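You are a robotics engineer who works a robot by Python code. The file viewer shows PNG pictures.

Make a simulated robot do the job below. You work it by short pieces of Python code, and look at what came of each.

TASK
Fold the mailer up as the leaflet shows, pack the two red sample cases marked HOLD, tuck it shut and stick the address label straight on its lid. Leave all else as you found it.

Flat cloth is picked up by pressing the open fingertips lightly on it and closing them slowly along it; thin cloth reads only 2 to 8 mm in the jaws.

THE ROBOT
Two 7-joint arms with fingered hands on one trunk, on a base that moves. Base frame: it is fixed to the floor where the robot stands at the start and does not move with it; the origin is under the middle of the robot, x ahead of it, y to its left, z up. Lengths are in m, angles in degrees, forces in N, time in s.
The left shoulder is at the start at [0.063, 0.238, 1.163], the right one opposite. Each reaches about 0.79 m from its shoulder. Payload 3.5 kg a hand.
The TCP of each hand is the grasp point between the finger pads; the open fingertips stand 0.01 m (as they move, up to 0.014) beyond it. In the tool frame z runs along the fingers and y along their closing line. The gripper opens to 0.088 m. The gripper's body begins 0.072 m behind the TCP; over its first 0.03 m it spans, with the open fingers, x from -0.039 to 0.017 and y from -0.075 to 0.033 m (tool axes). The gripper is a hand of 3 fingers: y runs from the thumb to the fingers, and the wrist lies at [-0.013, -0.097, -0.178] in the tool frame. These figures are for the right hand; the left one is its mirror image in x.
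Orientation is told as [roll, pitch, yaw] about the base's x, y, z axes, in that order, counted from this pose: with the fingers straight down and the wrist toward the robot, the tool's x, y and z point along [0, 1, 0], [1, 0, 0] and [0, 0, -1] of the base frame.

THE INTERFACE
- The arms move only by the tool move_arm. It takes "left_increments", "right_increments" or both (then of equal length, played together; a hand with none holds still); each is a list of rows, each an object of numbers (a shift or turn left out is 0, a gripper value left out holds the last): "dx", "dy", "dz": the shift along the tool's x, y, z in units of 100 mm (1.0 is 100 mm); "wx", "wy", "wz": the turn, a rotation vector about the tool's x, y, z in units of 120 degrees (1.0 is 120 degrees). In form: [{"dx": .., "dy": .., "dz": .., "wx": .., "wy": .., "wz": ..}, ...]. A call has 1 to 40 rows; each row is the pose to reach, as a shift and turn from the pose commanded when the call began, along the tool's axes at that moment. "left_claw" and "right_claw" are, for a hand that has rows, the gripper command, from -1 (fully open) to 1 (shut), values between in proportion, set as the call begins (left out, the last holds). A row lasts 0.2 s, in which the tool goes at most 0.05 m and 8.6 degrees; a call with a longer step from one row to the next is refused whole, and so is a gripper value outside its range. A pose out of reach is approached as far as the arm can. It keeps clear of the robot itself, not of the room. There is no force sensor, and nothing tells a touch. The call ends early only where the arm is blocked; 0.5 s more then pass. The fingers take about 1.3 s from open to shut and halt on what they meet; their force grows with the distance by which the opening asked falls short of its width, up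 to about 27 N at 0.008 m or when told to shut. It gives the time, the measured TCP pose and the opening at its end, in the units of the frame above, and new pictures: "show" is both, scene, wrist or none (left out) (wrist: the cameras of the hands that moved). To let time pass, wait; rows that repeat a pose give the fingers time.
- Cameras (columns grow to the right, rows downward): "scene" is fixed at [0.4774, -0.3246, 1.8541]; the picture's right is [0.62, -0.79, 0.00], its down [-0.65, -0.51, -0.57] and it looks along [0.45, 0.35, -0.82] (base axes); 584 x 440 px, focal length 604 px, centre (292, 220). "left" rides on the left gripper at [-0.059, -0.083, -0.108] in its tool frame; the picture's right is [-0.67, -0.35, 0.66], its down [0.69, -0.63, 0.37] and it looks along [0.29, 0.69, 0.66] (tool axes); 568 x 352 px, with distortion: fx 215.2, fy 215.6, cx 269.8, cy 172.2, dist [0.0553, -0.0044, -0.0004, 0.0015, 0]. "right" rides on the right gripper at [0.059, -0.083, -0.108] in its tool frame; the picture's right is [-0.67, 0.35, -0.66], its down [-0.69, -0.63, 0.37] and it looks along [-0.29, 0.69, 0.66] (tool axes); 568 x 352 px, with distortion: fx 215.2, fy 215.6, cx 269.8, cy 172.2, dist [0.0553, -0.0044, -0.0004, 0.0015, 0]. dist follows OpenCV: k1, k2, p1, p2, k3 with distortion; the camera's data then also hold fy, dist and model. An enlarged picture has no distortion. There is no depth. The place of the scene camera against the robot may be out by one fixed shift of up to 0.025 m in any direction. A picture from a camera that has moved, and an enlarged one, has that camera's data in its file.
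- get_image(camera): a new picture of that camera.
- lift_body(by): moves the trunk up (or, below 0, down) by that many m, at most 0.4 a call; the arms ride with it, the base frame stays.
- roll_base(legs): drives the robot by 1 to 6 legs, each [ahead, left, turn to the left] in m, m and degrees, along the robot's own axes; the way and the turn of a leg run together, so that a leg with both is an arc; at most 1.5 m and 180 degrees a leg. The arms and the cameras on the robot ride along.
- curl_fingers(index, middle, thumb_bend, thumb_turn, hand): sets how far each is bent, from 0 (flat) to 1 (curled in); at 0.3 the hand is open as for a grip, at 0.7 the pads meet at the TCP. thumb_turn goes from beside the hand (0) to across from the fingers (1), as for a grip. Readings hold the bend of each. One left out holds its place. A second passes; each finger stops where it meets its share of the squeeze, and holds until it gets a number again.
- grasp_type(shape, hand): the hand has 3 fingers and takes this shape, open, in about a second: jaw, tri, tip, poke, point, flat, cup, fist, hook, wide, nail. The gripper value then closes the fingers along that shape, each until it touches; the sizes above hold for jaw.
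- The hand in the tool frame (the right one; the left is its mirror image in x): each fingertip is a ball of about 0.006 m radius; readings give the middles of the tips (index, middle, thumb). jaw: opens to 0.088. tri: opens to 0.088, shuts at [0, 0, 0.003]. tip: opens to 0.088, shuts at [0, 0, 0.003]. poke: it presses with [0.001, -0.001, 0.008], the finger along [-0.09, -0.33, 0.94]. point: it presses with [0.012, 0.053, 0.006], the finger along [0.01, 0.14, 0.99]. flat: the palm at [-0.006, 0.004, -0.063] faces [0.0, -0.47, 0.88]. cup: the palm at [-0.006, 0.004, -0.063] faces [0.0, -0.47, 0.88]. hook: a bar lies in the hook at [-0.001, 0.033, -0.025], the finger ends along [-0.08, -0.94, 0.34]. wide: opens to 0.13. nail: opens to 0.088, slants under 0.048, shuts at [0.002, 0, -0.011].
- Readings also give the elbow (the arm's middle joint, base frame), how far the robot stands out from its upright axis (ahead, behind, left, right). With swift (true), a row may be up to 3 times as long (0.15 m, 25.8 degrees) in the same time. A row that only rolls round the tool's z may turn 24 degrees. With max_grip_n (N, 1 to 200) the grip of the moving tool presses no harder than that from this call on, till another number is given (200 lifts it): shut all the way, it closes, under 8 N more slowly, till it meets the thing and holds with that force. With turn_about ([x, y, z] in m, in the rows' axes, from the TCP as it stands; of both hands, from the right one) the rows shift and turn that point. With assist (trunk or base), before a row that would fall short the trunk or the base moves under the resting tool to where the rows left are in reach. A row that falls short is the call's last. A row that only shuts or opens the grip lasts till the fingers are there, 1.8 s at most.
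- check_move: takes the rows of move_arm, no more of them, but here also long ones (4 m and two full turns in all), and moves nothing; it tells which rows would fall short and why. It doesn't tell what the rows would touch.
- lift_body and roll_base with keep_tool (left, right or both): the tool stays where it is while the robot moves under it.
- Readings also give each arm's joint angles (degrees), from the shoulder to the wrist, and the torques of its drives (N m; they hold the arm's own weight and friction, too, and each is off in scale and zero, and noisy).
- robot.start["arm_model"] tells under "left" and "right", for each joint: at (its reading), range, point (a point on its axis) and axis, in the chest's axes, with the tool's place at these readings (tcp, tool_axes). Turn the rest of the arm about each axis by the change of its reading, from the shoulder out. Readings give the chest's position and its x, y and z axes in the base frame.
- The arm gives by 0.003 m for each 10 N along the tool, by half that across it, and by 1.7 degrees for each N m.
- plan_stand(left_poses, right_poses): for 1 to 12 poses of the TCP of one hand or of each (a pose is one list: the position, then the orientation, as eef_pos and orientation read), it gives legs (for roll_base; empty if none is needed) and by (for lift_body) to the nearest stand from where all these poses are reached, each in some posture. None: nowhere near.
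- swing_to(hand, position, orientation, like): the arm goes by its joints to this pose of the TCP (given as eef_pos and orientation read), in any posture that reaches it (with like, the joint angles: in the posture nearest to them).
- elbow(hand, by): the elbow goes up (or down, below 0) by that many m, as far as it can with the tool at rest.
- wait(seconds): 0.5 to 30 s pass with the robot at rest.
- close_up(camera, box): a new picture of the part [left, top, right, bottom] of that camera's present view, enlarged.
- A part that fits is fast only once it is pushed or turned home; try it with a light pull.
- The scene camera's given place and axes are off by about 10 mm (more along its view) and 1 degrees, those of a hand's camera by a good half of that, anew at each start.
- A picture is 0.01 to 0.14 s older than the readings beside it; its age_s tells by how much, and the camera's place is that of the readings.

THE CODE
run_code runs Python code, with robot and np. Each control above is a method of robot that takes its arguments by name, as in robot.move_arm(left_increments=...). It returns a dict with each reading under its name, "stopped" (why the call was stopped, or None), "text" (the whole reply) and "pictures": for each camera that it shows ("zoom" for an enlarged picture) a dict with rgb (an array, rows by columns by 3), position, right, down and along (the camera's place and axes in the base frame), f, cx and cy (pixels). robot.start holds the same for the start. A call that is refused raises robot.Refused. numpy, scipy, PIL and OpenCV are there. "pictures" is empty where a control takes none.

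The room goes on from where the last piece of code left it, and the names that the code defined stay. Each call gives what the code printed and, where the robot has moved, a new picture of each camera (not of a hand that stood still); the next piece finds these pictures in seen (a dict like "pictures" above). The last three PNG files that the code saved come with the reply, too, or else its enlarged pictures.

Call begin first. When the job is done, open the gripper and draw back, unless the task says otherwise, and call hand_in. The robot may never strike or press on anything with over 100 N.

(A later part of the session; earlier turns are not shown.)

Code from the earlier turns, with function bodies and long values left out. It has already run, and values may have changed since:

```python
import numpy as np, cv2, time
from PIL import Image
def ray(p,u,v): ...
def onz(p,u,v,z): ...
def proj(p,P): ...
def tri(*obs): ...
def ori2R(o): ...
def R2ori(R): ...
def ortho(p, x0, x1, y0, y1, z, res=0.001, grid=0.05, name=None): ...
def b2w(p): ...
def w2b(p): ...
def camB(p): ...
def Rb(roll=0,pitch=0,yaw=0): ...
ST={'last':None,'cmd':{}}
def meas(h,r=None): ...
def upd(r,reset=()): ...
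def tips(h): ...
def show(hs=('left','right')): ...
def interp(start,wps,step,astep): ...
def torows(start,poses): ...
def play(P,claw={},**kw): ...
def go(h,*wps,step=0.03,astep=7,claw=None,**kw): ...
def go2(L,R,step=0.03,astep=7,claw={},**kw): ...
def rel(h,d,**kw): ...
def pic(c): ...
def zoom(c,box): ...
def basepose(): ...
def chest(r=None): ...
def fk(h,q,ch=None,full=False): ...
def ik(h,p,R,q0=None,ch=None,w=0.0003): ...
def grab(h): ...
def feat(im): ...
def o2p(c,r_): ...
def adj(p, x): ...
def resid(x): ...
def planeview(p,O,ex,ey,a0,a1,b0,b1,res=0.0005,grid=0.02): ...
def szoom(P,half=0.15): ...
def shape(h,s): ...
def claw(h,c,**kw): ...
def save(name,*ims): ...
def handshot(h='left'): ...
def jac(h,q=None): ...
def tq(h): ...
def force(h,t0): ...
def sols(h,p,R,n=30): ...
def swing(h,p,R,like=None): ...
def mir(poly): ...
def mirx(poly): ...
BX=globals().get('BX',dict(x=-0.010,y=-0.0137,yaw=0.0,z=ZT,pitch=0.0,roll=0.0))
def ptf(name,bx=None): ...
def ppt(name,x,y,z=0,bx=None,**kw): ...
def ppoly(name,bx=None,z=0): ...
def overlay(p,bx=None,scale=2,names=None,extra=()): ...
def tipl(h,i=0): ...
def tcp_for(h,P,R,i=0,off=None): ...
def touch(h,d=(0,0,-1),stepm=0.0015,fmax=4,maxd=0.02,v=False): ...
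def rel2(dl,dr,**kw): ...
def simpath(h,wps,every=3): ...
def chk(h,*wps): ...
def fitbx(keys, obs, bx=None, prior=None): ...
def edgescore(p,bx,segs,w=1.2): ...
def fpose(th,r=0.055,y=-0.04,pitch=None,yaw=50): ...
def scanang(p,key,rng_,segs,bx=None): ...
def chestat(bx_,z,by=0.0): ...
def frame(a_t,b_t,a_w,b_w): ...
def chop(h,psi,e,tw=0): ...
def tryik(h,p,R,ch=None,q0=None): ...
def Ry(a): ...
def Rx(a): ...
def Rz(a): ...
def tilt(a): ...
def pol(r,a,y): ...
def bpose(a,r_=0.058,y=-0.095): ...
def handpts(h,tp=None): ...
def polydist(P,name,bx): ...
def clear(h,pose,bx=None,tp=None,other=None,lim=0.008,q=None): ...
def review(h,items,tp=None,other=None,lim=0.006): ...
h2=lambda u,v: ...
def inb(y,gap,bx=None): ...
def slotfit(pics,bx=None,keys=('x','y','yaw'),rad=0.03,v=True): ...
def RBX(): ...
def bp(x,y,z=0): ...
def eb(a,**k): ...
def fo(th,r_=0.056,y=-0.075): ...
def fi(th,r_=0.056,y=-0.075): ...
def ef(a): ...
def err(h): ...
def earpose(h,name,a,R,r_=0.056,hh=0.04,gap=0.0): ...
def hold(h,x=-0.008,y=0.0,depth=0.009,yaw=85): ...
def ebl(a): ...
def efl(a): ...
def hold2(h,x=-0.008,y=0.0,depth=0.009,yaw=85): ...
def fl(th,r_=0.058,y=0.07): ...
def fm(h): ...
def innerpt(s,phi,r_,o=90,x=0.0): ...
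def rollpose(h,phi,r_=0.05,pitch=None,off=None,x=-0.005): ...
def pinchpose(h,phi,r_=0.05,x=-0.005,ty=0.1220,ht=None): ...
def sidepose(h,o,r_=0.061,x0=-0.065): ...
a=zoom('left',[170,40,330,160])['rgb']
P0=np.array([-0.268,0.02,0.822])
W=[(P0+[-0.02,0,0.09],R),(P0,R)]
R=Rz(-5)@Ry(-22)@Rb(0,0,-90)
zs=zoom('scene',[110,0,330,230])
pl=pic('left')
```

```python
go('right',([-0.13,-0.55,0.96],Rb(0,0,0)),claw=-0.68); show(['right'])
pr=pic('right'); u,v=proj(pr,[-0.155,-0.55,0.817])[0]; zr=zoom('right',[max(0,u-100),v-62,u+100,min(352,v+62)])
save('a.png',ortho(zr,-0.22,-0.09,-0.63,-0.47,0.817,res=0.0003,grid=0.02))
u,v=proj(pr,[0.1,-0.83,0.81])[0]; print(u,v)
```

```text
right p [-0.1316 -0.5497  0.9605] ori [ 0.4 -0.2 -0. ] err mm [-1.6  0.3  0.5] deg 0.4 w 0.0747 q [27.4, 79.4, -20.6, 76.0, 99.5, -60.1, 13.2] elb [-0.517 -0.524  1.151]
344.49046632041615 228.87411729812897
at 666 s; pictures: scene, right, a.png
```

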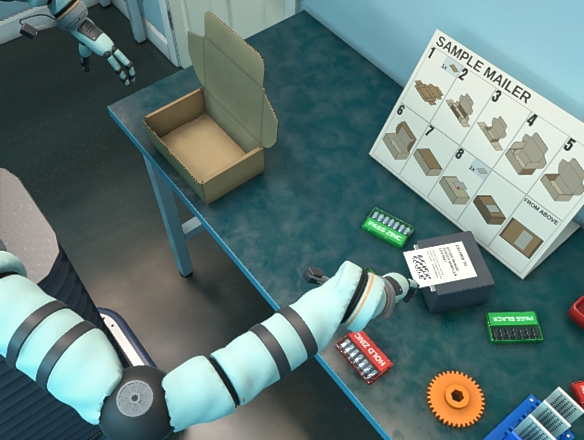

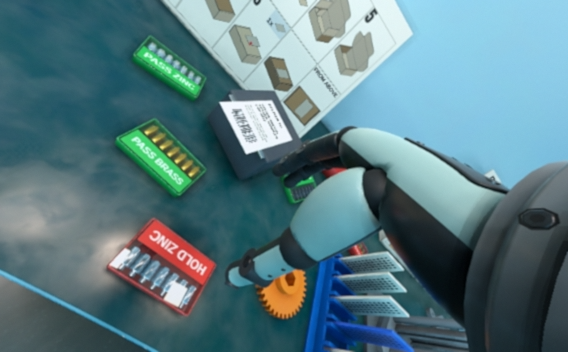

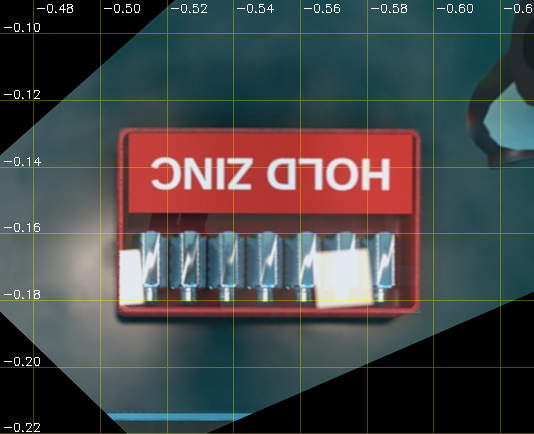

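```python
go('left',([-0.25,0.30,0.98],Rb(0,0,-60)))
go('right',([-0.156,-0.551,0.86],Rb(0,0,0)))
go('right',([-0.156,-0.551,0.812],None),step=0.012); show(['right'])
claw('right',1,max_grip_n=12); rel('right',[0,0,0]); print(ST['last']['right_grip_width']); zg=meas('right')[0][2]
rel('right',[0,0,0.06],step=0.015)
R=Rb(0,0,90)
W=[([-0.15,-0.30,0.93],Rb(0,0,60)),(bp(0.0,0.042,0.125),R),(bp(0.0,0.042,0.012),R)]
review('right',[(w,) for w in W],lim=0.012); print(chk('right',*W))
go('right',*W[:2],step=0.025); print(ST['last']['right_grip_width'])
save('a.png',overlay(pic('right')))
```

```text
right p [-0.156  -0.5509  0.8126] ori [ 0.4 -0.2 -0. ] err mm [0.  0.1 0.6] deg 0.4 w 0.0747 q [19.6, 66.1, -22.3, 66.9, 90.6, -44.3, -0.3] elb [-0.524 -0.503  1.076]
0.0501
 [37, 63, -28, 91, 114, -77, -18]  {}
 [70, 14, -47, 57, 105, -82, -23]  {}
 [65, 5, -47, 37, 101, -71, -45]  {'indextip>base': 3, 'middletip>base': 3, 'thumbtip>base': 4, 'indextip>bench': 6, 'middletip>bench': 6, 'thumbtip>bench': 7}
every row is in reach
right fingertips at the last pose, as now bent (base frame): [[1.076, 0.458, 0.813], [1.089, 0.455, 0.813], [1.064, 0.396, 0.814]]
0.0495
at 685 s; pictures: scene, right, left, a.png
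```

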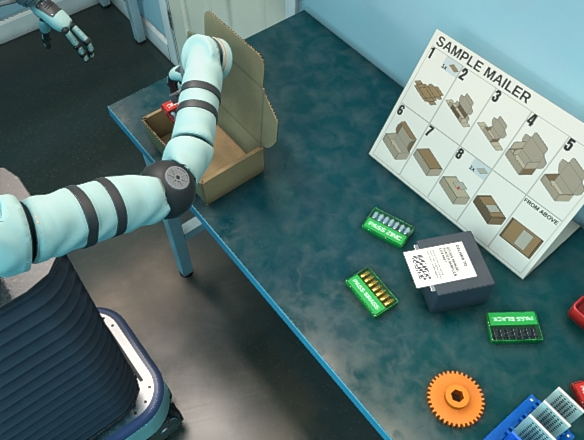

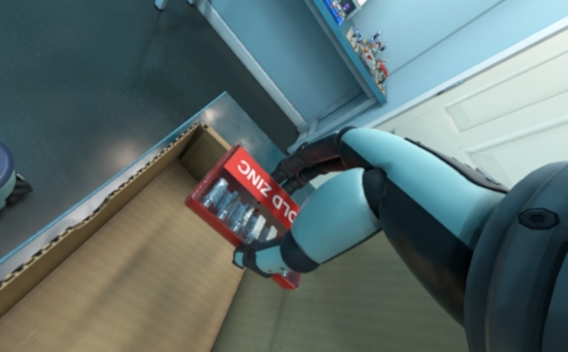

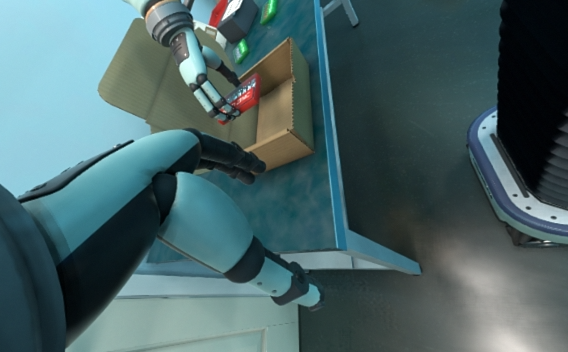

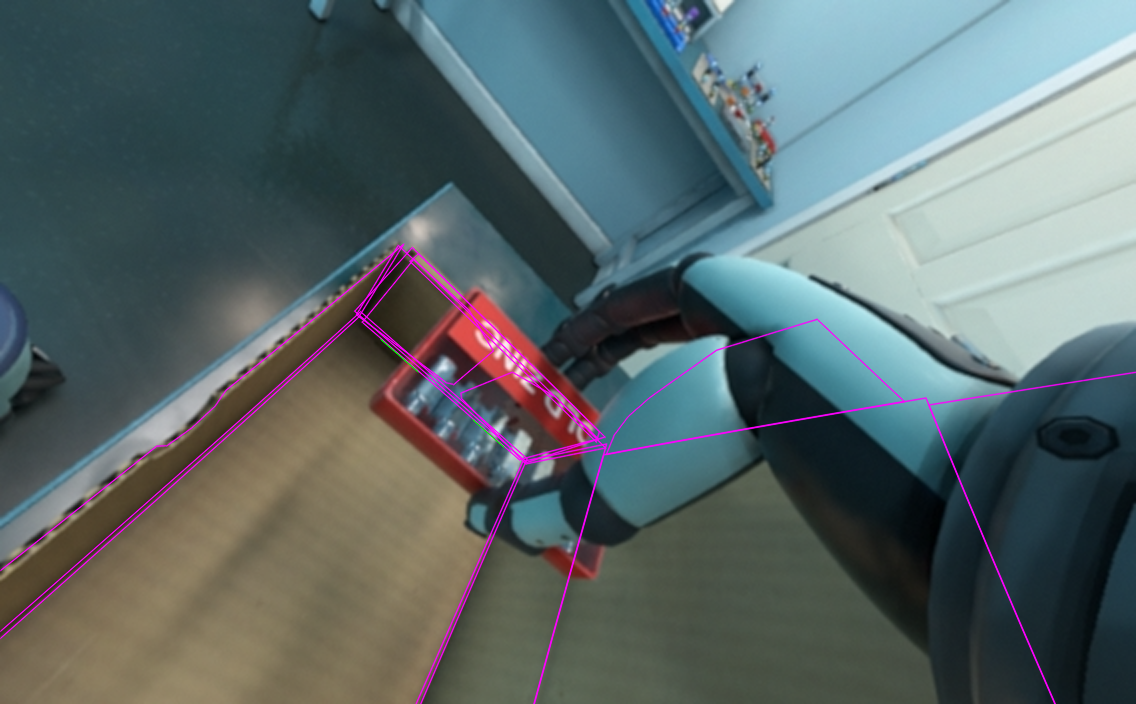

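```python
go('right',(bp(0.005,0.042,0.04),None),step=0.015); go('right',(bp(0.005,0.042,0.0135),None),step=0.006); show(['right'])
claw('right',-0.55); rel('right',[0,0,0])
go('right',(bp(0.0,0.042,0.125),None),step=0.015)
go('right',([-0.2,-0.28,1.0],Rb(0,0,50)))
zs=zoom('scene',[120,60,300,220]); save('b.png',overlay(zs,scale=1,names=['base']))
```

```text
right p [-0.1105  0.0637  0.8161] ori [-0.3 -0.1 89.9] err mm [-0.5  0.6  0.6] deg 0.3 w 0.0499 q [64.9, 5.9, -46.6, 39.1, 100.4, -71.7, -43.3] elb [-0.337 -0.192  1.058]
at 698 s; pictures: scene, right, b.png
```

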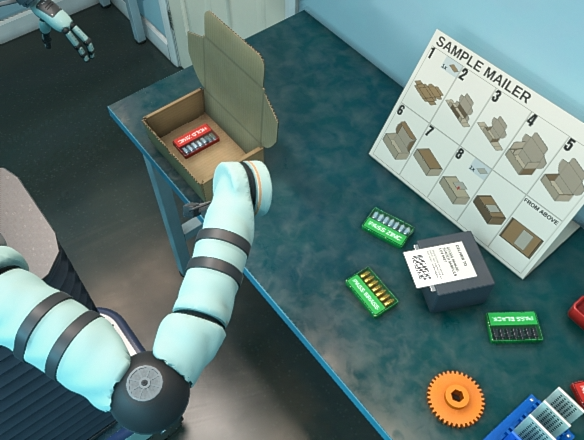

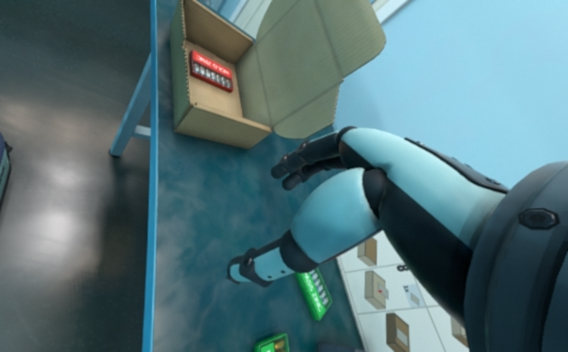

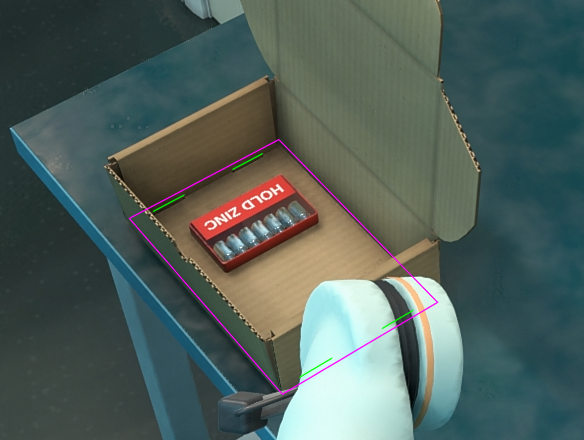

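```python
r=upd(robot.lift_body(by=0.08),('left','right')); show()
go2([([-0.27,0.22,1.08],Rb(0,0,-45))],[([-0.25,-0.28,1.08],Rb(0,0,20))])
r=upd(robot.roll_base(legs=[[0,-0.55,0]]),('left','right')); print(basepose(),chest()[0]); show()
```

```text
left p [-0.2536  0.2999  1.0594] ori [  0.2  -0.1 -59.9] err mm [0. 0. 0.] deg 0.0 w 0.0799 q [26.3, 83.5, -28.2, 114.8, 119.1, -63.8, -13.7] elb [-0.543  0.534  1.251]
right p [-0.2008 -0.2808  1.0799] ori [-0.1 -0.3 50.2] err mm [0. 0. 0.] deg 0.0 w 0.0686 q [39.0, 78.4, -35.4, 109.7, 111.4, -65.7, 2.3] elb [-0.502 -0.512  1.251]
[-0.647  -0.5422  0.7   ] [-0.6672 -0.54    1.2777]
left p [-0.2684 -0.3156  1.0836] ori [ -0.3   0.  -44.6] err mm [0. 0. 0.] deg 0.0 w 0.0799 q [37.4, 80.8, -35.8, 130.8, 94.9, -65.0, 31.3] elb [-0.514 -0.018  1.257]
right p [-0.2458 -0.8184  1.0819] ori [ 0.   0.  20.1] err mm [0. 0. 0.] deg 0.0 w 0.0686 q [34.0, 89.2, -36.3, 131.3, 81.7, -63.3, 57.5] elb [-0.53  -1.072  1.289]
at 706 s; pictures: scene, right, left
```

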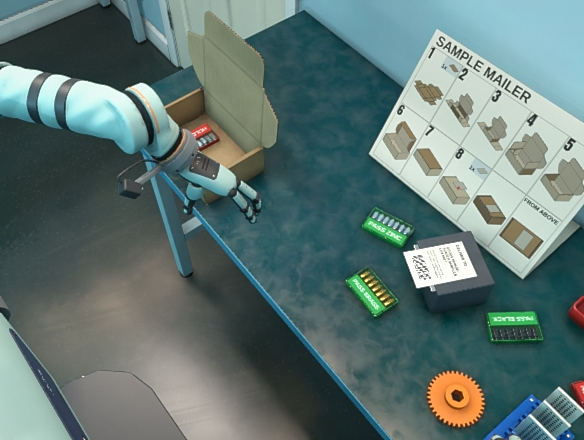

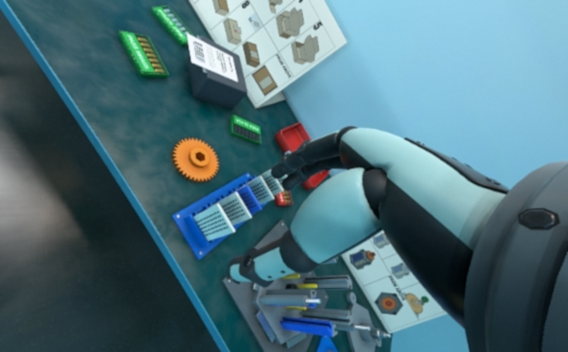

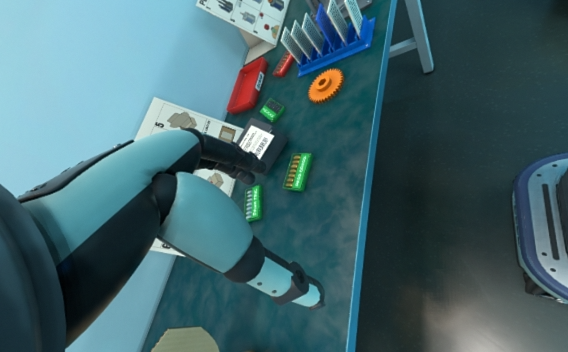

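```python
r=upd(robot.roll_base(legs=[[0.10,0,-0.7]]),('left','right')); print(basepose(),chest()[0])
W=[([0.05,-0.86,1.10],Rb(0,0,10))]
print(chk('right',*W)); go('right',*W); show(['right'])
pr=pic('right'); u,v=proj(pr,[0.08,-0.85,0.81])[0]; print(u,v)
zr=zoom('right',[u-100,v-62,u+100,v+62])
save('a.png',ortho(pr,-0.25,0.4,-1.3,-0.5,0.817,res=0.001,grid=0.05)); save('b.png',cv2.resize(zr['rgb'],None,fx=2,fy=2))
```

```text
[-0.5448 -0.5429  0.1   ] [-0.5654 -0.5429  1.2788]
every row is in reach
right fingertips at the last pose, as now bent (base frame): [[1.049, -0.505, 1.098], [1.048, -0.519, 1.097], [0.968, -0.505, 1.098]]
right p [ 0.0483 -0.8574  1.0999] ori [0.2 0.2 9.9] err mm [-1.7  2.6 -0.1] deg 0.3 w 0.0686 q [57.9, 62.1, -43.4, 83.1, 88.0, -75.1, 41.7] elb [-0.308 -0.996  1.241]
161.34470665837426 238.66462373133405
at 712 s; pictures: scene, right, left, a.png, b.png
```

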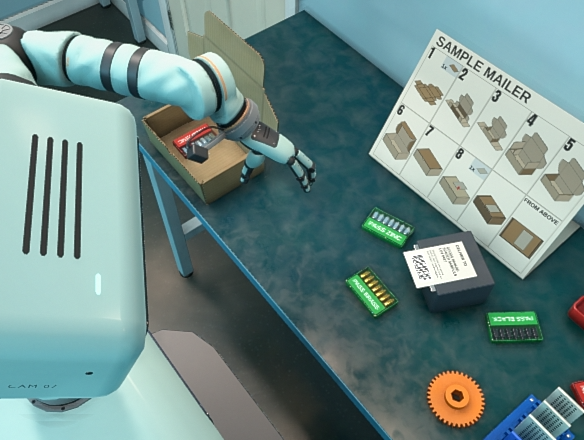

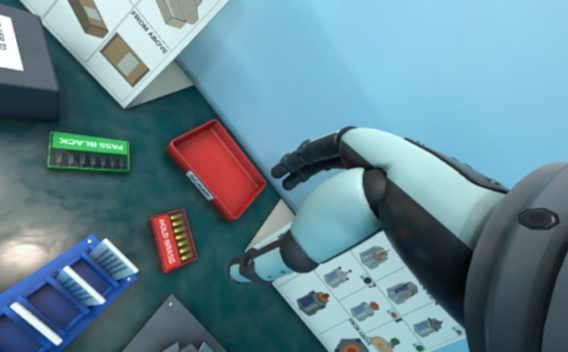

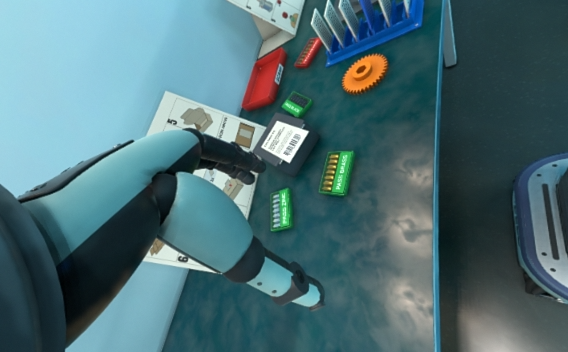

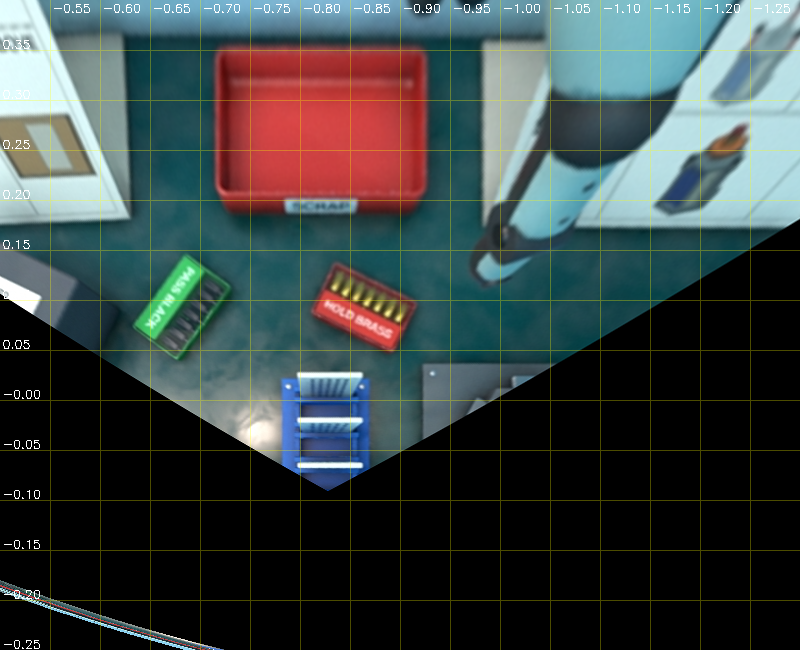

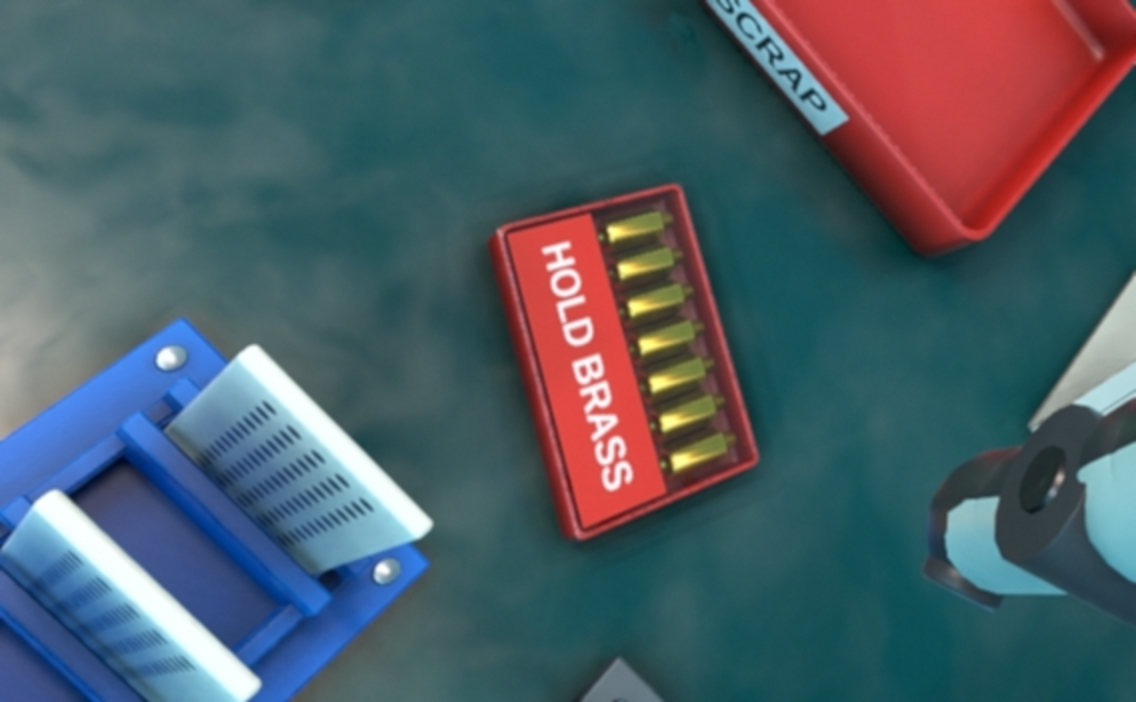

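```python
pl=pic('left'); u,v=proj(pl,[0.0,-0.85,0.87])[0]; zl=zoom('left',[u-75,0,u+75,93]); zs=zoom('scene',[484,360,584,435])
save('a.png',ortho(zr,0.02,0.17,-0.94,-0.79,0.817,res=0.0003,grid=0.02)); save('b.png',zl['rgb']); save('c.png',zs['rgb'])
C=np.array([onz(zr,*h2(*q),0.817) for q in[(503,228),(682,183),(760,463),(578,537)]]); print(C,C.mean(0))
```

```text
[[ 0.089  -0.8131  0.817 ]
 [ 0.1377 -0.8366  0.817 ]
 [ 0.0971 -0.9176  0.817 ]
 [ 0.0487 -0.8924  0.817 ]] [ 0.0931 -0.8649  0.817 ]
at 715 s; pictures: a.png, b.png, c.png
```

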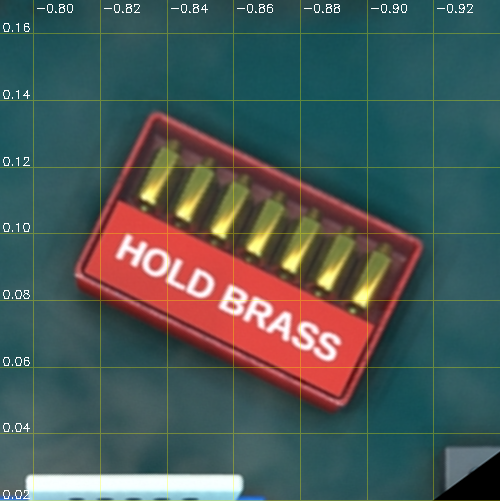

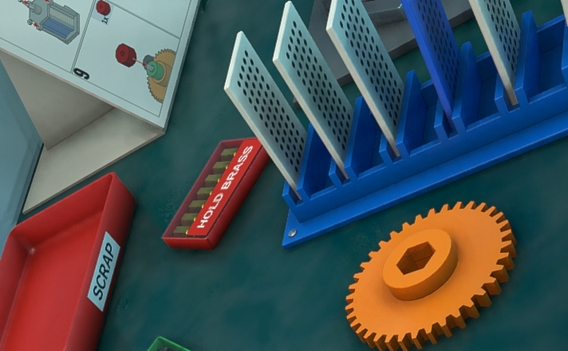

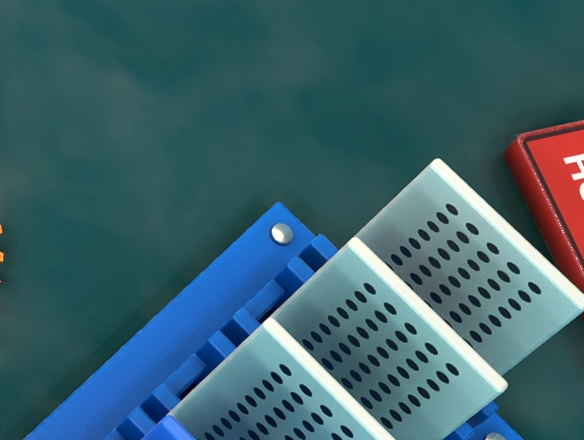

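```python
print(tri((zr,*h2(252,347)),(zl,226,89),(zs,437,161))); print(tri((zr,*h2(428,526)),(zl,242,33)))
print(tri((zr,*h2(52,494)),(zl,275,60),(zs,357,240)))
print(tri((zr,*h2(682,184)),(zl,165,238),(zs,520,133)) )
G=(np.array([0.093,-0.865,0.812]),Rb(0,3,-26.5))
Cc,rr,nm=handpts('right'); P=G[0]+Cc@G[1].T
for k in set(nm):
    i=[j for j in range(len(nm)) if nm[j]==k]; j=min(i,key=lambda j:P[j,0]-rr[j]); print(k,P[j].round(3),rr[j], 'lowest',min(P[i,2]-rr[i]).round(3))
for z in(1.28,1.2,1.16):
    tryik('right',*G,chestat(-0.545,z,-0.543))
u,v=proj(pr,[-0.05,-1.1,0.9])[0]
save('a.png',pr['rgb'],pl['rgb'])
```

```text
(array([ 0.0094, -0.8021,  0.9124]), [0.0014944726493680554, 0.0008537461168114472, 0.0007808602969415138])
(array([ 0.0083, -0.8504,  0.9118]), [0.0004534701698645964, 0.0004534701698646333])
(array([-0.0248, -0.8024,  0.9129]), [0.0015961371409256742, 0.0008474057337524446, 0.0011265860458762617])
(array([ 0.1213, -0.8233,  0.8143]), [0.020661857313393213, 0.00928679753783124, 0.027431736000193253])
index [ 0.118 -0.871  0.875] 0.008 lowest 0.816
wrist [ 0.009 -0.838  0.995] 0.05 lowest 0.928
camera [ 0.045 -0.769  0.933] 0.02 lowest 0.913
thumb [ 0.054 -0.844  0.83 ] 0.007 lowest 0.823
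palm [ 0.052 -0.858  0.909] 0.016 lowest 0.869
thumbtip [ 0.054 -0.844  0.83 ] 0.007 lowest 0.806
indextip [ 0.131 -0.878  0.807] 0.006 lowest 0.801
middle [ 0.111 -0.886  0.875] 0.008 lowest 0.815
flange [ 0.017 -0.851  0.923] 0.014 lowest 0.909
middletip [ 0.125 -0.891  0.806] 0.006 lowest 0.8
right e0.0066 [ 58.  19. -53.  11.  52. -38.  55.] elb [-0.25 -0.81  1.14] wr [ 0.   -0.84  1.  ]
right e0.0000 [ 47.  29. -22.  55.  37. -75.  66.] elb [-0.27 -0.88  1.02] wr [ 0.01 -0.84  0.99]
right e0.0000 [ 47.  31. -18.  66.  41. -86.  69.] elb [-0.27 -0.9   0.98] wr [ 0.01 -0.84  0.99]
at 715 s; pictures: a.png
```

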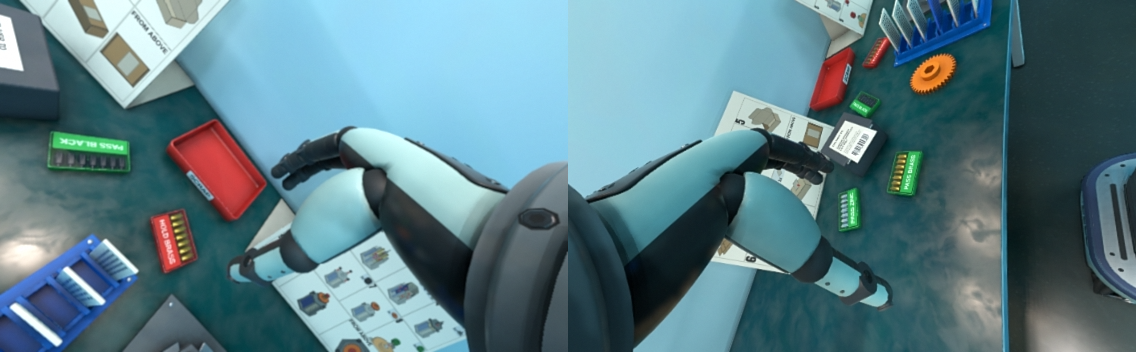

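```python
def boxd(P,lo,hi): return np.linalg.norm(np.maximum(0,np.maximum(np.array(lo)-P,P-np.array(hi))),axis=1)
def rackclear(G,q=None,ch=None):
    P=G[0]+Cc@G[1].T; r_=rr; n_=nm
    if q is not None:
        pts=fk('right',q,ch,full=True)[2]; F=pts[5]+(pts[3]-pts[5])*np.linspace(0.15,1,7)[:,None]; P=np.vstack([P,F]); r_=np.r_[rr,np.full(7,0.045)]; n_=nm+['forearm']*7
    d=boxd(P,[-0.2,-0.852,0.8],[0.011,-0.80,0.914])-r_; out={}
    for k,x in zip(n_,d): out[k]=min(out.get(k,9),x)
    return {k:int(v*1000) for k,v in out.items() if v<0.04}
ax=np.array([np.sin(np.radians(26.5)),np.cos(np.radians(26.5)),0])
ch=chestat(-0.545,1.21,-0.543)
for roll in(0,-15,-25,-32):
    G=(np.array([0.093,-0.865,0.8135])+0.008*ax,Rz(-26.5)@Ry(3)@Rb(roll,0,0)); q=tryik('right',*G,ch); print(roll,rackclear(G,q,ch),(G[0]+np.array([[0.005,0.034,0.003],[-0.009,0.034,0.003],[0,-0.034,0.002]])@G[1].T)[:,2])
```

```text
right e0.0000 [ 48.  27. -24.  51.  36. -72.  66.] elb [-0.27 -0.87  1.04] wr [ 0.01 -0.83  1.  ]
0 {'thumb': 39, 'thumbtip': 39, 'palm': 28, 'flange': 0, 'wrist': 17, 'camera': 31} [0.8087 0.8087 0.8133]
right e0.0000 [ 56.  23. -32.  40.  32. -78.  68.] elb [-0.24 -0.84  1.06] wr [ 0.03 -0.79  0.99]
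-15 {'palm': 39, 'flange': 11, 'wrist': 21} [0.8075 0.8112 0.8134]
right e0.0000 [ 64.  18. -41.  24.  31. -76.  67.] elb [-0.22 -0.8   1.08] wr [ 0.05 -0.76  0.98]
-25 {'flange': 18, 'wrist': 26} [0.8069 0.8128 0.8135]
right e0.0064 [ 70.  13. -64.  11.  46. -72.  67.] elb [-0.22 -0.76  1.1 ] wr [ 0.05 -0.75  0.98]
-32 {'flange': 24, 'wrist': 33} [0.8065 0.8139 0.8136]
at 715 s; pictures: none, as the robot has not moved
```

```python
G=(np.array([0.093,-0.865,0.8135])+0.008*ax,Rz(-26.5)@Ry(3.5)@Rb(-22,0,0))
r=upd(robot.lift_body(by=-0.095,keep_tool='both'),('left','right')); print(chest()[0]); show()
W=[(G[0]+[0,0,0.15],G[1]),(G[0]+[0,0,0.04],G[1]),G]
print(chk('right',*W))
go('right',W[0],claw=-0.68); show(['right'])
def rc():
    return rackclear(meas('right'),ST['last']['right_joint angles'])
print(rc())
go('right',(G[0]+[0,0,0.08],G[1]),step=0.02); print(rc()); go('right',W[1],step=0.012); print(rc()); show(['right'])
pr=pic('right'); save('a.png',ortho(pr,0.0,0.2,-0.96,-0.76,0.817,res=0.0004,grid=0.02)); print(tips('right'))
```

```text
[-0.5444 -0.5427  1.183 ]
left p [-0.1662 -0.3217  1.0841] ori [ -0.1   0.  -45.2] err mm [0. 0. 0.] deg 0.0 w 0.0799 q [50.5, 92.5, -27.0, 134.4, 115.8, -70.8, 34.5] elb [-0.404 -0.017  1.227]
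right p [ 0.0475 -0.8586  1.1004] ori [ 0.2 -0.2  9.9] err mm [0. 0. 0.] deg 0.0 w 0.0686 q [69.7, 69.8, -40.4, 88.3, 99.7, -87.7, 48.0] elb [-0.294 -1.009  1.19 ]
every row is in reach
right fingertips at the last pose, as now bent (base frame): [[1.089, -0.542, 0.806], [1.08, -0.552, 0.81], [1.024, -0.493, 0.812]]
right p [ 0.0976 -0.8597  0.9633] ori [-22.4   3.8 -26.4] err mm [ 1.  -1.9 -0.2] deg 0.5 w 0.0743 q [76.8, 44.2, -61.8, 62.7, 75.5, -106.9, 85.6] elb [-0.215 -0.904  1.146]
{}
{}
{}
right p [ 0.0968 -0.859   0.8527] ori [-22.3   3.9 -26.3] err mm [ 0.2 -1.2 -0.8] deg 0.5 w 0.0743 q [69.7, 36.4, -65.3, 51.7, 63.4, -90.8, 82.1] elb [-0.219 -0.877  1.097]
[[ 0.1362 -0.8743  0.8452]
 [ 0.1306 -0.8872  0.8494]
 [ 0.0569 -0.8398  0.8529]]
at 723 s; pictures: scene, right, a.png
```

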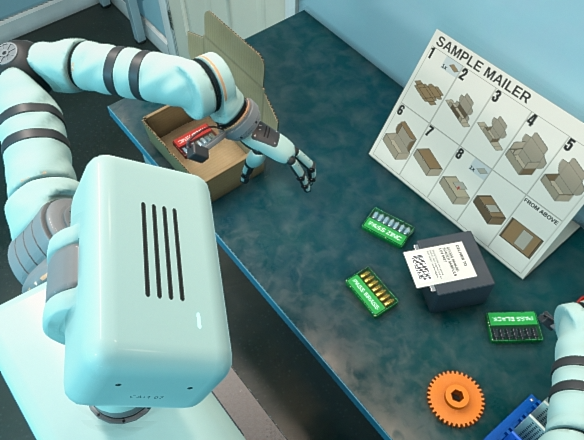

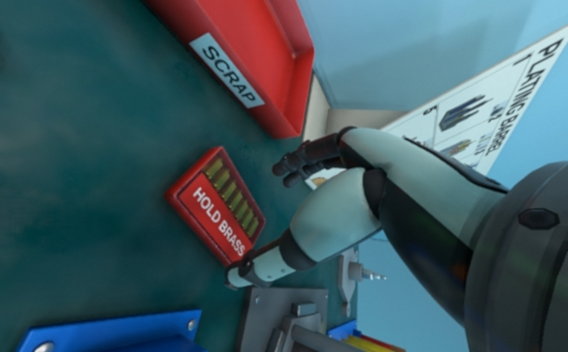

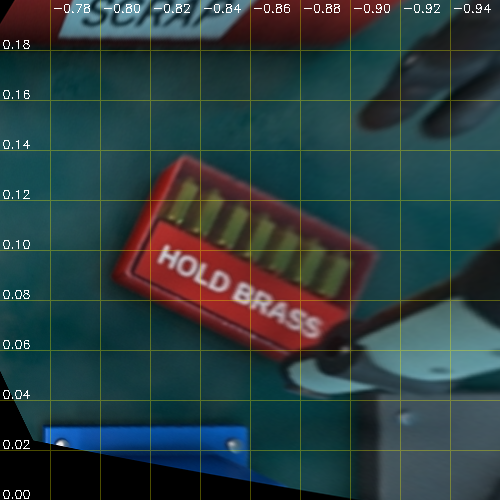

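```python
go('right',(G[0]+[0.001,0.001,0.0005],G[1]),step=0.008); print(rc()); show(['right']); print(tips('right'))
a=zoom('left',[250,0,400,93])['rgb']
claw('right',1,max_grip_n=14); rel('right',[0,0,0]); print(ST['last']['right_grip_width'],tips('right')); zg2=meas('right')[0][2]
rel('right',[0.004,0,0.03],step=0.008); print(ST['last']['right_grip_width'])
save('a.png',a,zoom('left',[250,0,400,93])['rgb'])
```

```text
{'flange': 20, 'wrist': 28}
right p [ 0.0992 -0.859   0.8142] ori [-22.4   3.8 -26.3] err mm [ 1.6 -2.2  0.2] deg 0.5 w 0.0743 q [68.2, 31.5, -66.6, 43.1, 59.2, -83.3, 79.3] elb [-0.217 -0.854  1.081]
[[ 0.1385 -0.8744  0.8067]
 [ 0.1329 -0.8872  0.811 ]
 [ 0.0592 -0.8399  0.8143]]
0.0506 [[ 0.1293 -0.8707  0.8077]
 [ 0.1239 -0.8816  0.8127]
 [ 0.0706 -0.8451  0.8135]]
0.0501
at 730 s; pictures: scene, right, a.png
```

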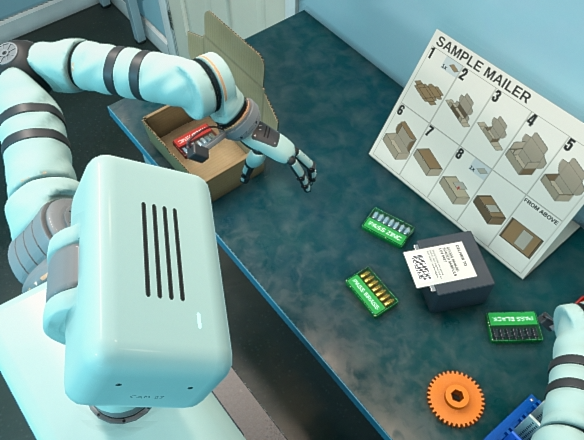

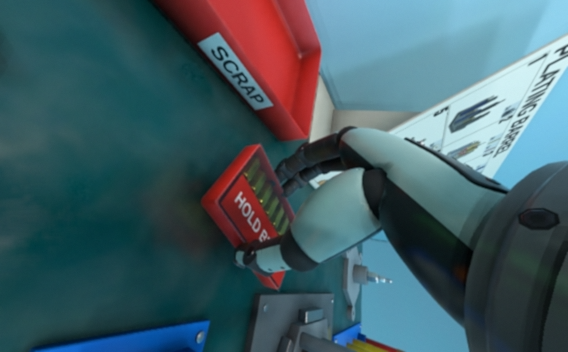

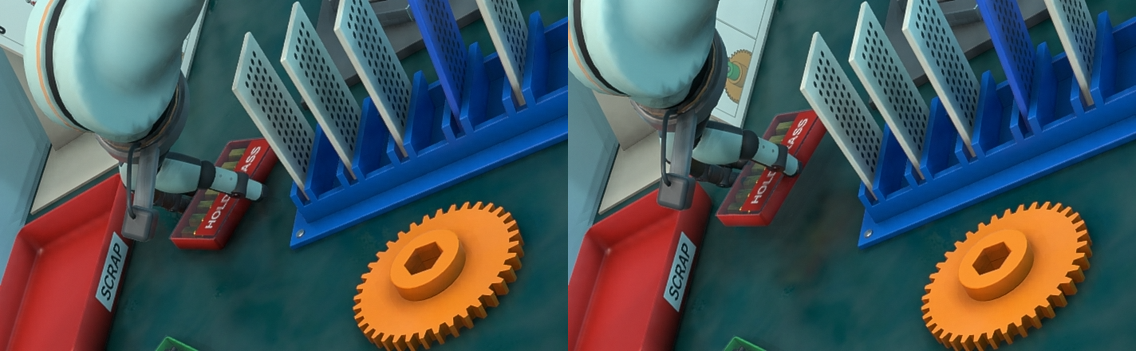

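```python
rel('right',[0,0,0.16],step=0.02)
Rc=lambda yaw,roll=-22: Rz(yaw)@Ry(3.5)@Rb(roll,0,0)
go('right',([-0.12,-0.76,1.03],Rc(20)),step=0.025); print(ST['last']['right_grip_width'])
go('left',([-0.22,-0.30,1.10],Rb(0,0,-45)))
r=upd(robot.lift_body(by=0.03),('left','right'))
r=upd(robot.roll_base(legs=[[-0.07,0.05,0],[0,0.49,0]]),('left','right')); print(basepose(),chest()[0],ST['last']['right_grip_width']); show()
for roll in(-22,-14):
    review('right',[((bp(-0.002,-0.042,0.125),Rc(90,roll)),),((bp(-0.002,-0.042,0.015),Rc(90,roll)),)],lim=0.015)
```

```text
0.0484
[-0.6147  0.0036 -0.6   ] [-0.6203  0.0044  1.2134] 0.0484
left p [-0.2817  0.2416  1.1292] ori [ -0.1   0.  -46. ] err mm [0. 0. 0.] deg 0.0 w 0.0799 q [34.7, 115.0, -16.9, 139.8, 127.6, -51.3, 17.4] elb [-0.55   0.518  1.343]
right p [-0.189  -0.2201  1.059 ] ori [-22.2   3.7  19.3] err mm [0. 0. 0.] deg 0.0 w 0.0484 q [74.7, 72.6, -62.7, 135.2, 87.8, -105.8, 85.5] elb [-0.379 -0.47   1.245]
 [65, 40, -66, 97, 82, -57, -15]  {}
 [56, 33, -70, 84, 74, -45, -27]  {'index>base': 14, 'indextip>base': 2, 'middletip>base': 8, 'thumbtip>base': 9, 'indextip>bench': 5, 'middletip>bench': 11, 'thumbtip>bench': 12}
 [64, 37, -61, 91, 93, -66, -18]  {}
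 [55, 29, -63, 78, 86, -55, -32]  {'indextip>base': 3, 'middletip>base': 7, 'thumbtip>base': 9, 'indextip>bench': 6, 'middletip>bench': 10, 'thumbtip>bench': 12}
at 745 s; pictures: scene, right, left
```

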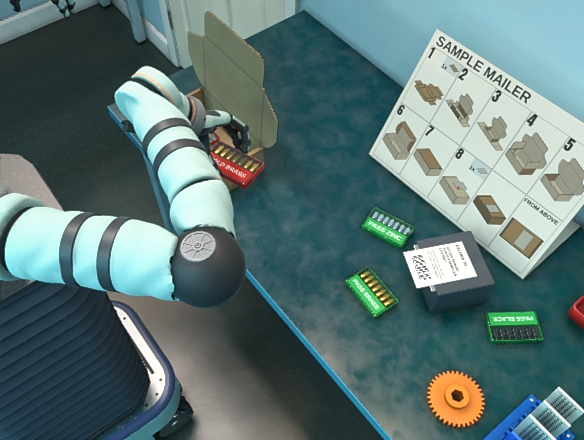

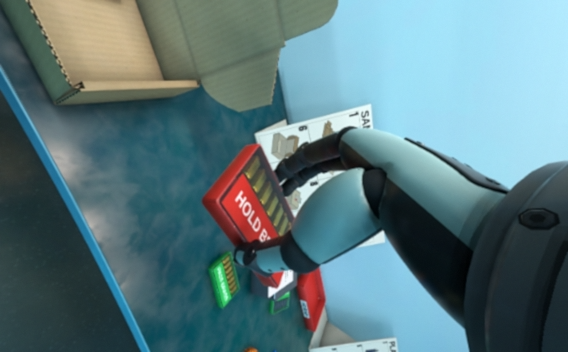

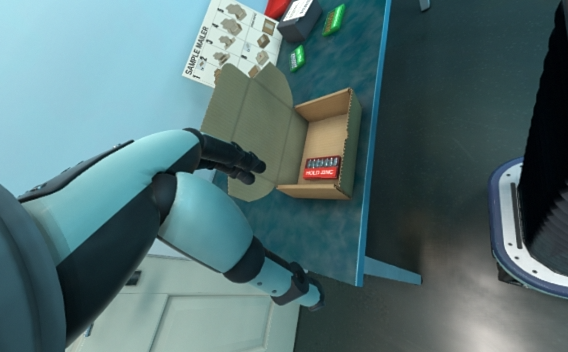

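```python
R=Rc(90,-21)
go('right',(bp(-0.02,-0.06,0.16),R),(bp(-0.002,-0.043,0.11),R),step=0.025)
go('right',(bp(-0.002,-0.043,0.04),None),step=0.012); a=overlay(pic('right'),scale=1,names=['F','base'])
go('right',(bp(-0.002,-0.043,0.0155),None),step=0.006); show(['right']); print(tips('right'))
claw('right',-0.52); rel('right',[0,0,0])
go('right',(bp(-0.005,-0.043,0.13),None),step=0.015)
go('right',([-0.2,-0.30,1.0],Rb(0,0,50)))
zs=zoom('scene',[120,60,300,220]); save('b.png',overlay(zs,scale=1,names=['base'])); save('a.png',a,zoom('left',[250,60,400,220])['rgb'])
```

```text
right p [-0.1155 -0.0213  0.8182] ori [-21.2   3.7  89.9] err mm [1.5 0.6 0.7] deg 0.3 w 0.0488 q [55.3, 32.7, -68.1, 84.9, 74.5, -47.6, -25.8] elb [-0.328 -0.338  1.063]
[[-0.1188  0.0094  0.8111]
 [-0.1062  0.0095  0.817 ]
 [-0.114  -0.0531  0.8183]]
Traceback (most recent call last):
  File "code113", line 9, in <module>
    zs=zoom('scene',[120,60,300,220]); save('b.png',overlay(zs,scale=1,names=['base'])); save('a.png',a,zoom('left',[250,60,400,220])['rgb'])
                                                                                         ~~~~^^^^^^^^^^^^^^^^^^^^^^^^^^^^^^^^^^^^^^^^^^^^^^^^
ValueError: all the input array dimensions except for the concatenation axis must match exactly, but along dimension 0, the array at index 0 has size 352 and the array at index 1 has size 351
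at 761 s; pictures: scene, right, b.png
```

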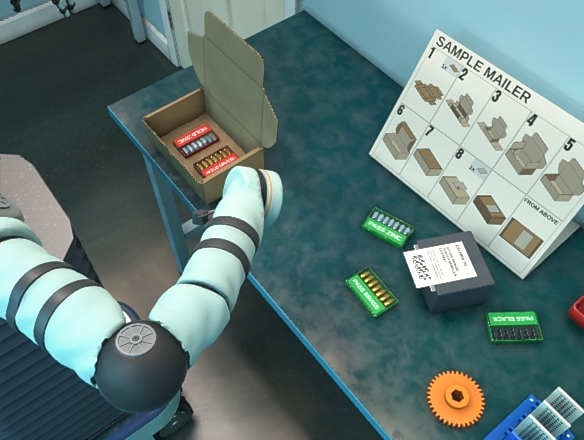

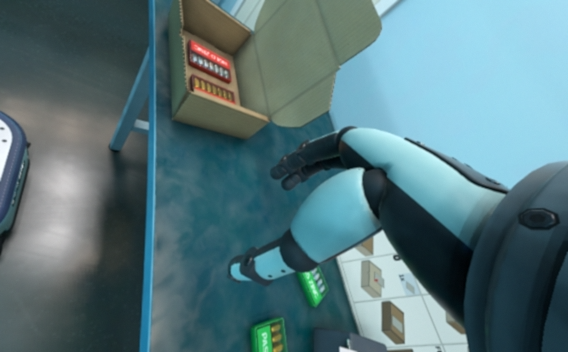

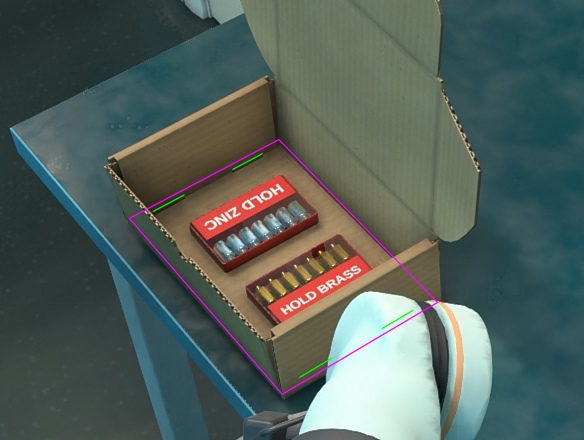

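```python
open('lib.py','a').write('''
def save(name,*ims):
    H=max(i.shape[0] for i in ims); ims=[np.pad(i,((0,H-i.shape[0]),(0,0),(0,0))) for i in ims]
    Image.fromarray(np.hstack(ims)).save(name)
''')
exec(open('lib.py').read().split("h2=lambda")[0][:0]+'''
def save(name,*ims):
    H=max(i.shape[0] for i in ims); ims=[np.pad(i,((0,H-i.shape[0]),(0,0),(0,0))) for i in ims]
    Image.fromarray(np.hstack(ims)).save(name)
''')
go('left',([-0.2,0.16,1.02],Rb(0,0,-60)))
r=upd(robot.roll_base(legs=[[0.035,0,0.6]],keep_tool='both'),('left','right')); print(basepose(),chest()[0]); show()
pl=pic('left'); zs=zoom('scene',[120,0,310,220])
save('a.png',ortho(pl,-0.22,0.0,-0.12,0.16,0.82,res=0.0005,grid=0.02),ortho(zs,-0.22,0.0,-0.12,0.16,0.82,res=0.0005,grid=0.02)); save('b.png',overlay(zs))
```

```text
[-0.582   0.0031 -0.1   ] [-0.5859  0.0019  1.2126]
left p [-0.2005  0.1601  1.0227] ori [  0.4   0.1 -59.7] err mm [0. 0. 0.] deg 0.0 w 0.0799 q [45.0, 70.0, -36.4, 132.1, 99.2, -74.7, 28.2] elb [-0.382  0.494  1.158]
right p [-0.1998 -0.3002  1.0012] ori [ 0.1 -0.2 50. ] err mm [0. 0. 0.] deg 0.0 w 0.0679 q [41.2, 101.6, -50.5, 126.1, 114.4, -40.4, -8.5] elb [-0.481 -0.528  1.271]
at 767 s; pictures: scene, left, a.png, b.png
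```

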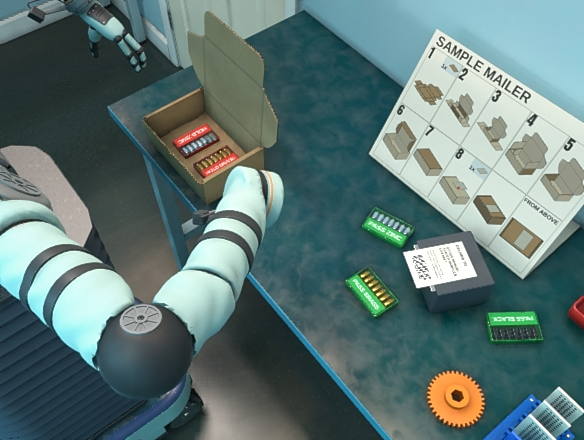

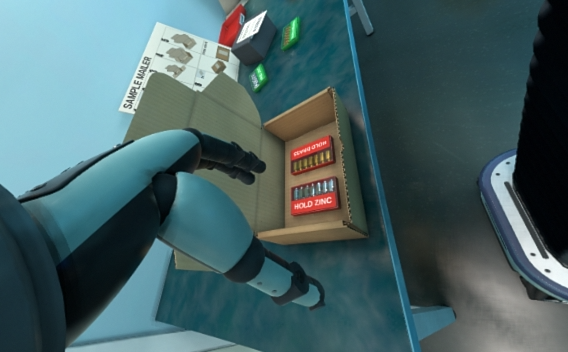

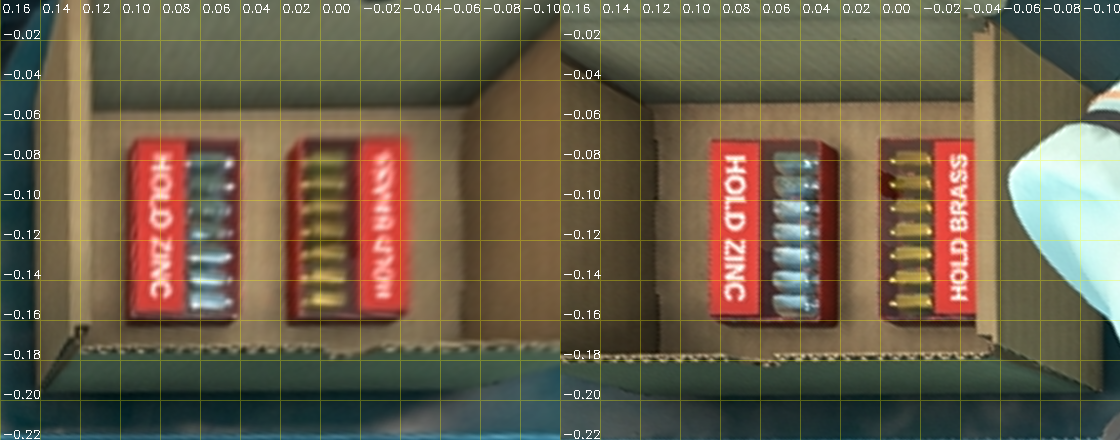

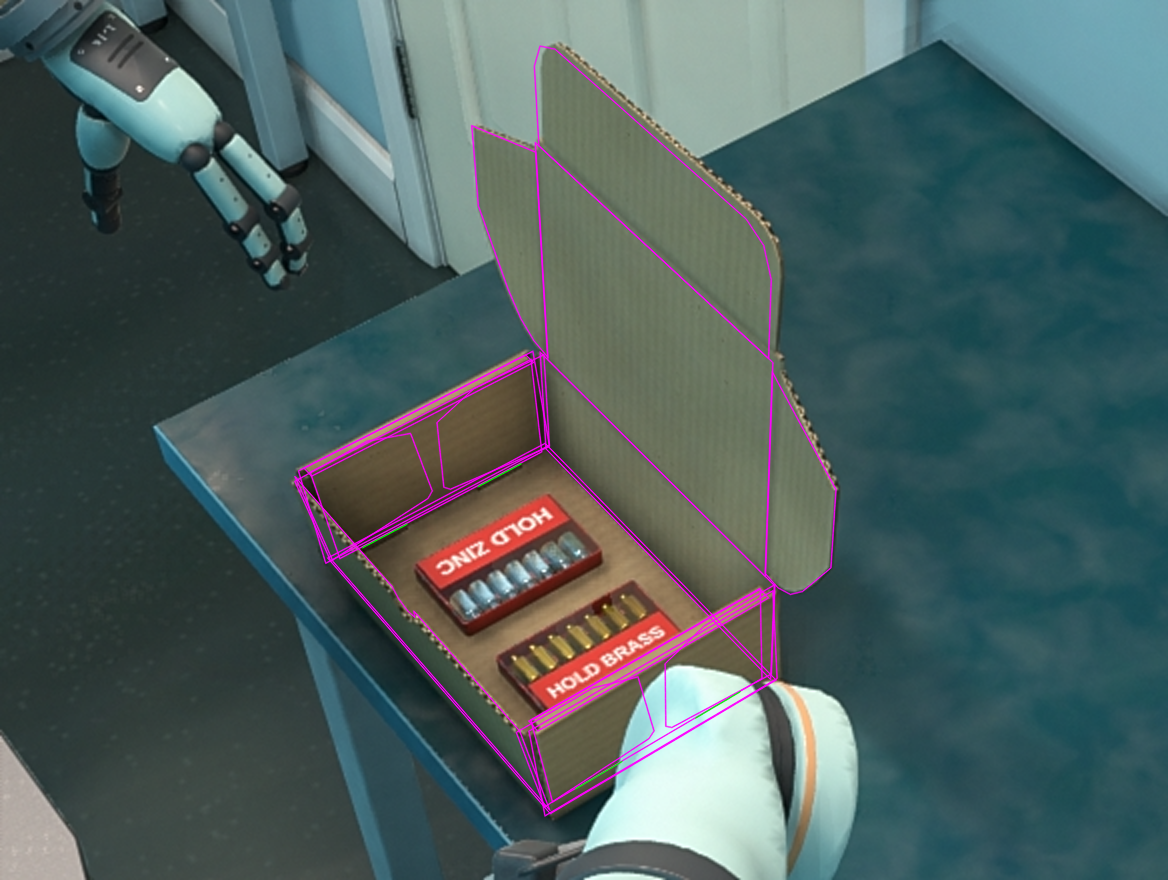

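```python
import inspect
z=szoom(bp(0.03,0,0.1),0.25)
save('a.png',overlay(z,scale=2))
save('b.png',cv2.resize(pic('left')['rgb'],None,fx=2,fy=2))
save('c.png',cv2.resize(pic('right')['rgb'],None,fx=2,fy=2))
show(); print(basepose(), chest()[0])
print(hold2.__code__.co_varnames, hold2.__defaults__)
```

```text
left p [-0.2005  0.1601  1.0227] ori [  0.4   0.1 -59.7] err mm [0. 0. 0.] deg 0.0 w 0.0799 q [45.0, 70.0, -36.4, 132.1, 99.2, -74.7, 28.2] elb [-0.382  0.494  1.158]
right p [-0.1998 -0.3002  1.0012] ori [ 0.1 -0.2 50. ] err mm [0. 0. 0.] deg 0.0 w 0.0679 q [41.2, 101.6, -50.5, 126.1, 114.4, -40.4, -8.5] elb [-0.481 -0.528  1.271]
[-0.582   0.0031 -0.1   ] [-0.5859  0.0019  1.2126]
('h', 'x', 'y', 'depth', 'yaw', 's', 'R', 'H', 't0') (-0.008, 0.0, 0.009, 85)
at 770 s; pictures: a.png, b.png, c.png
```

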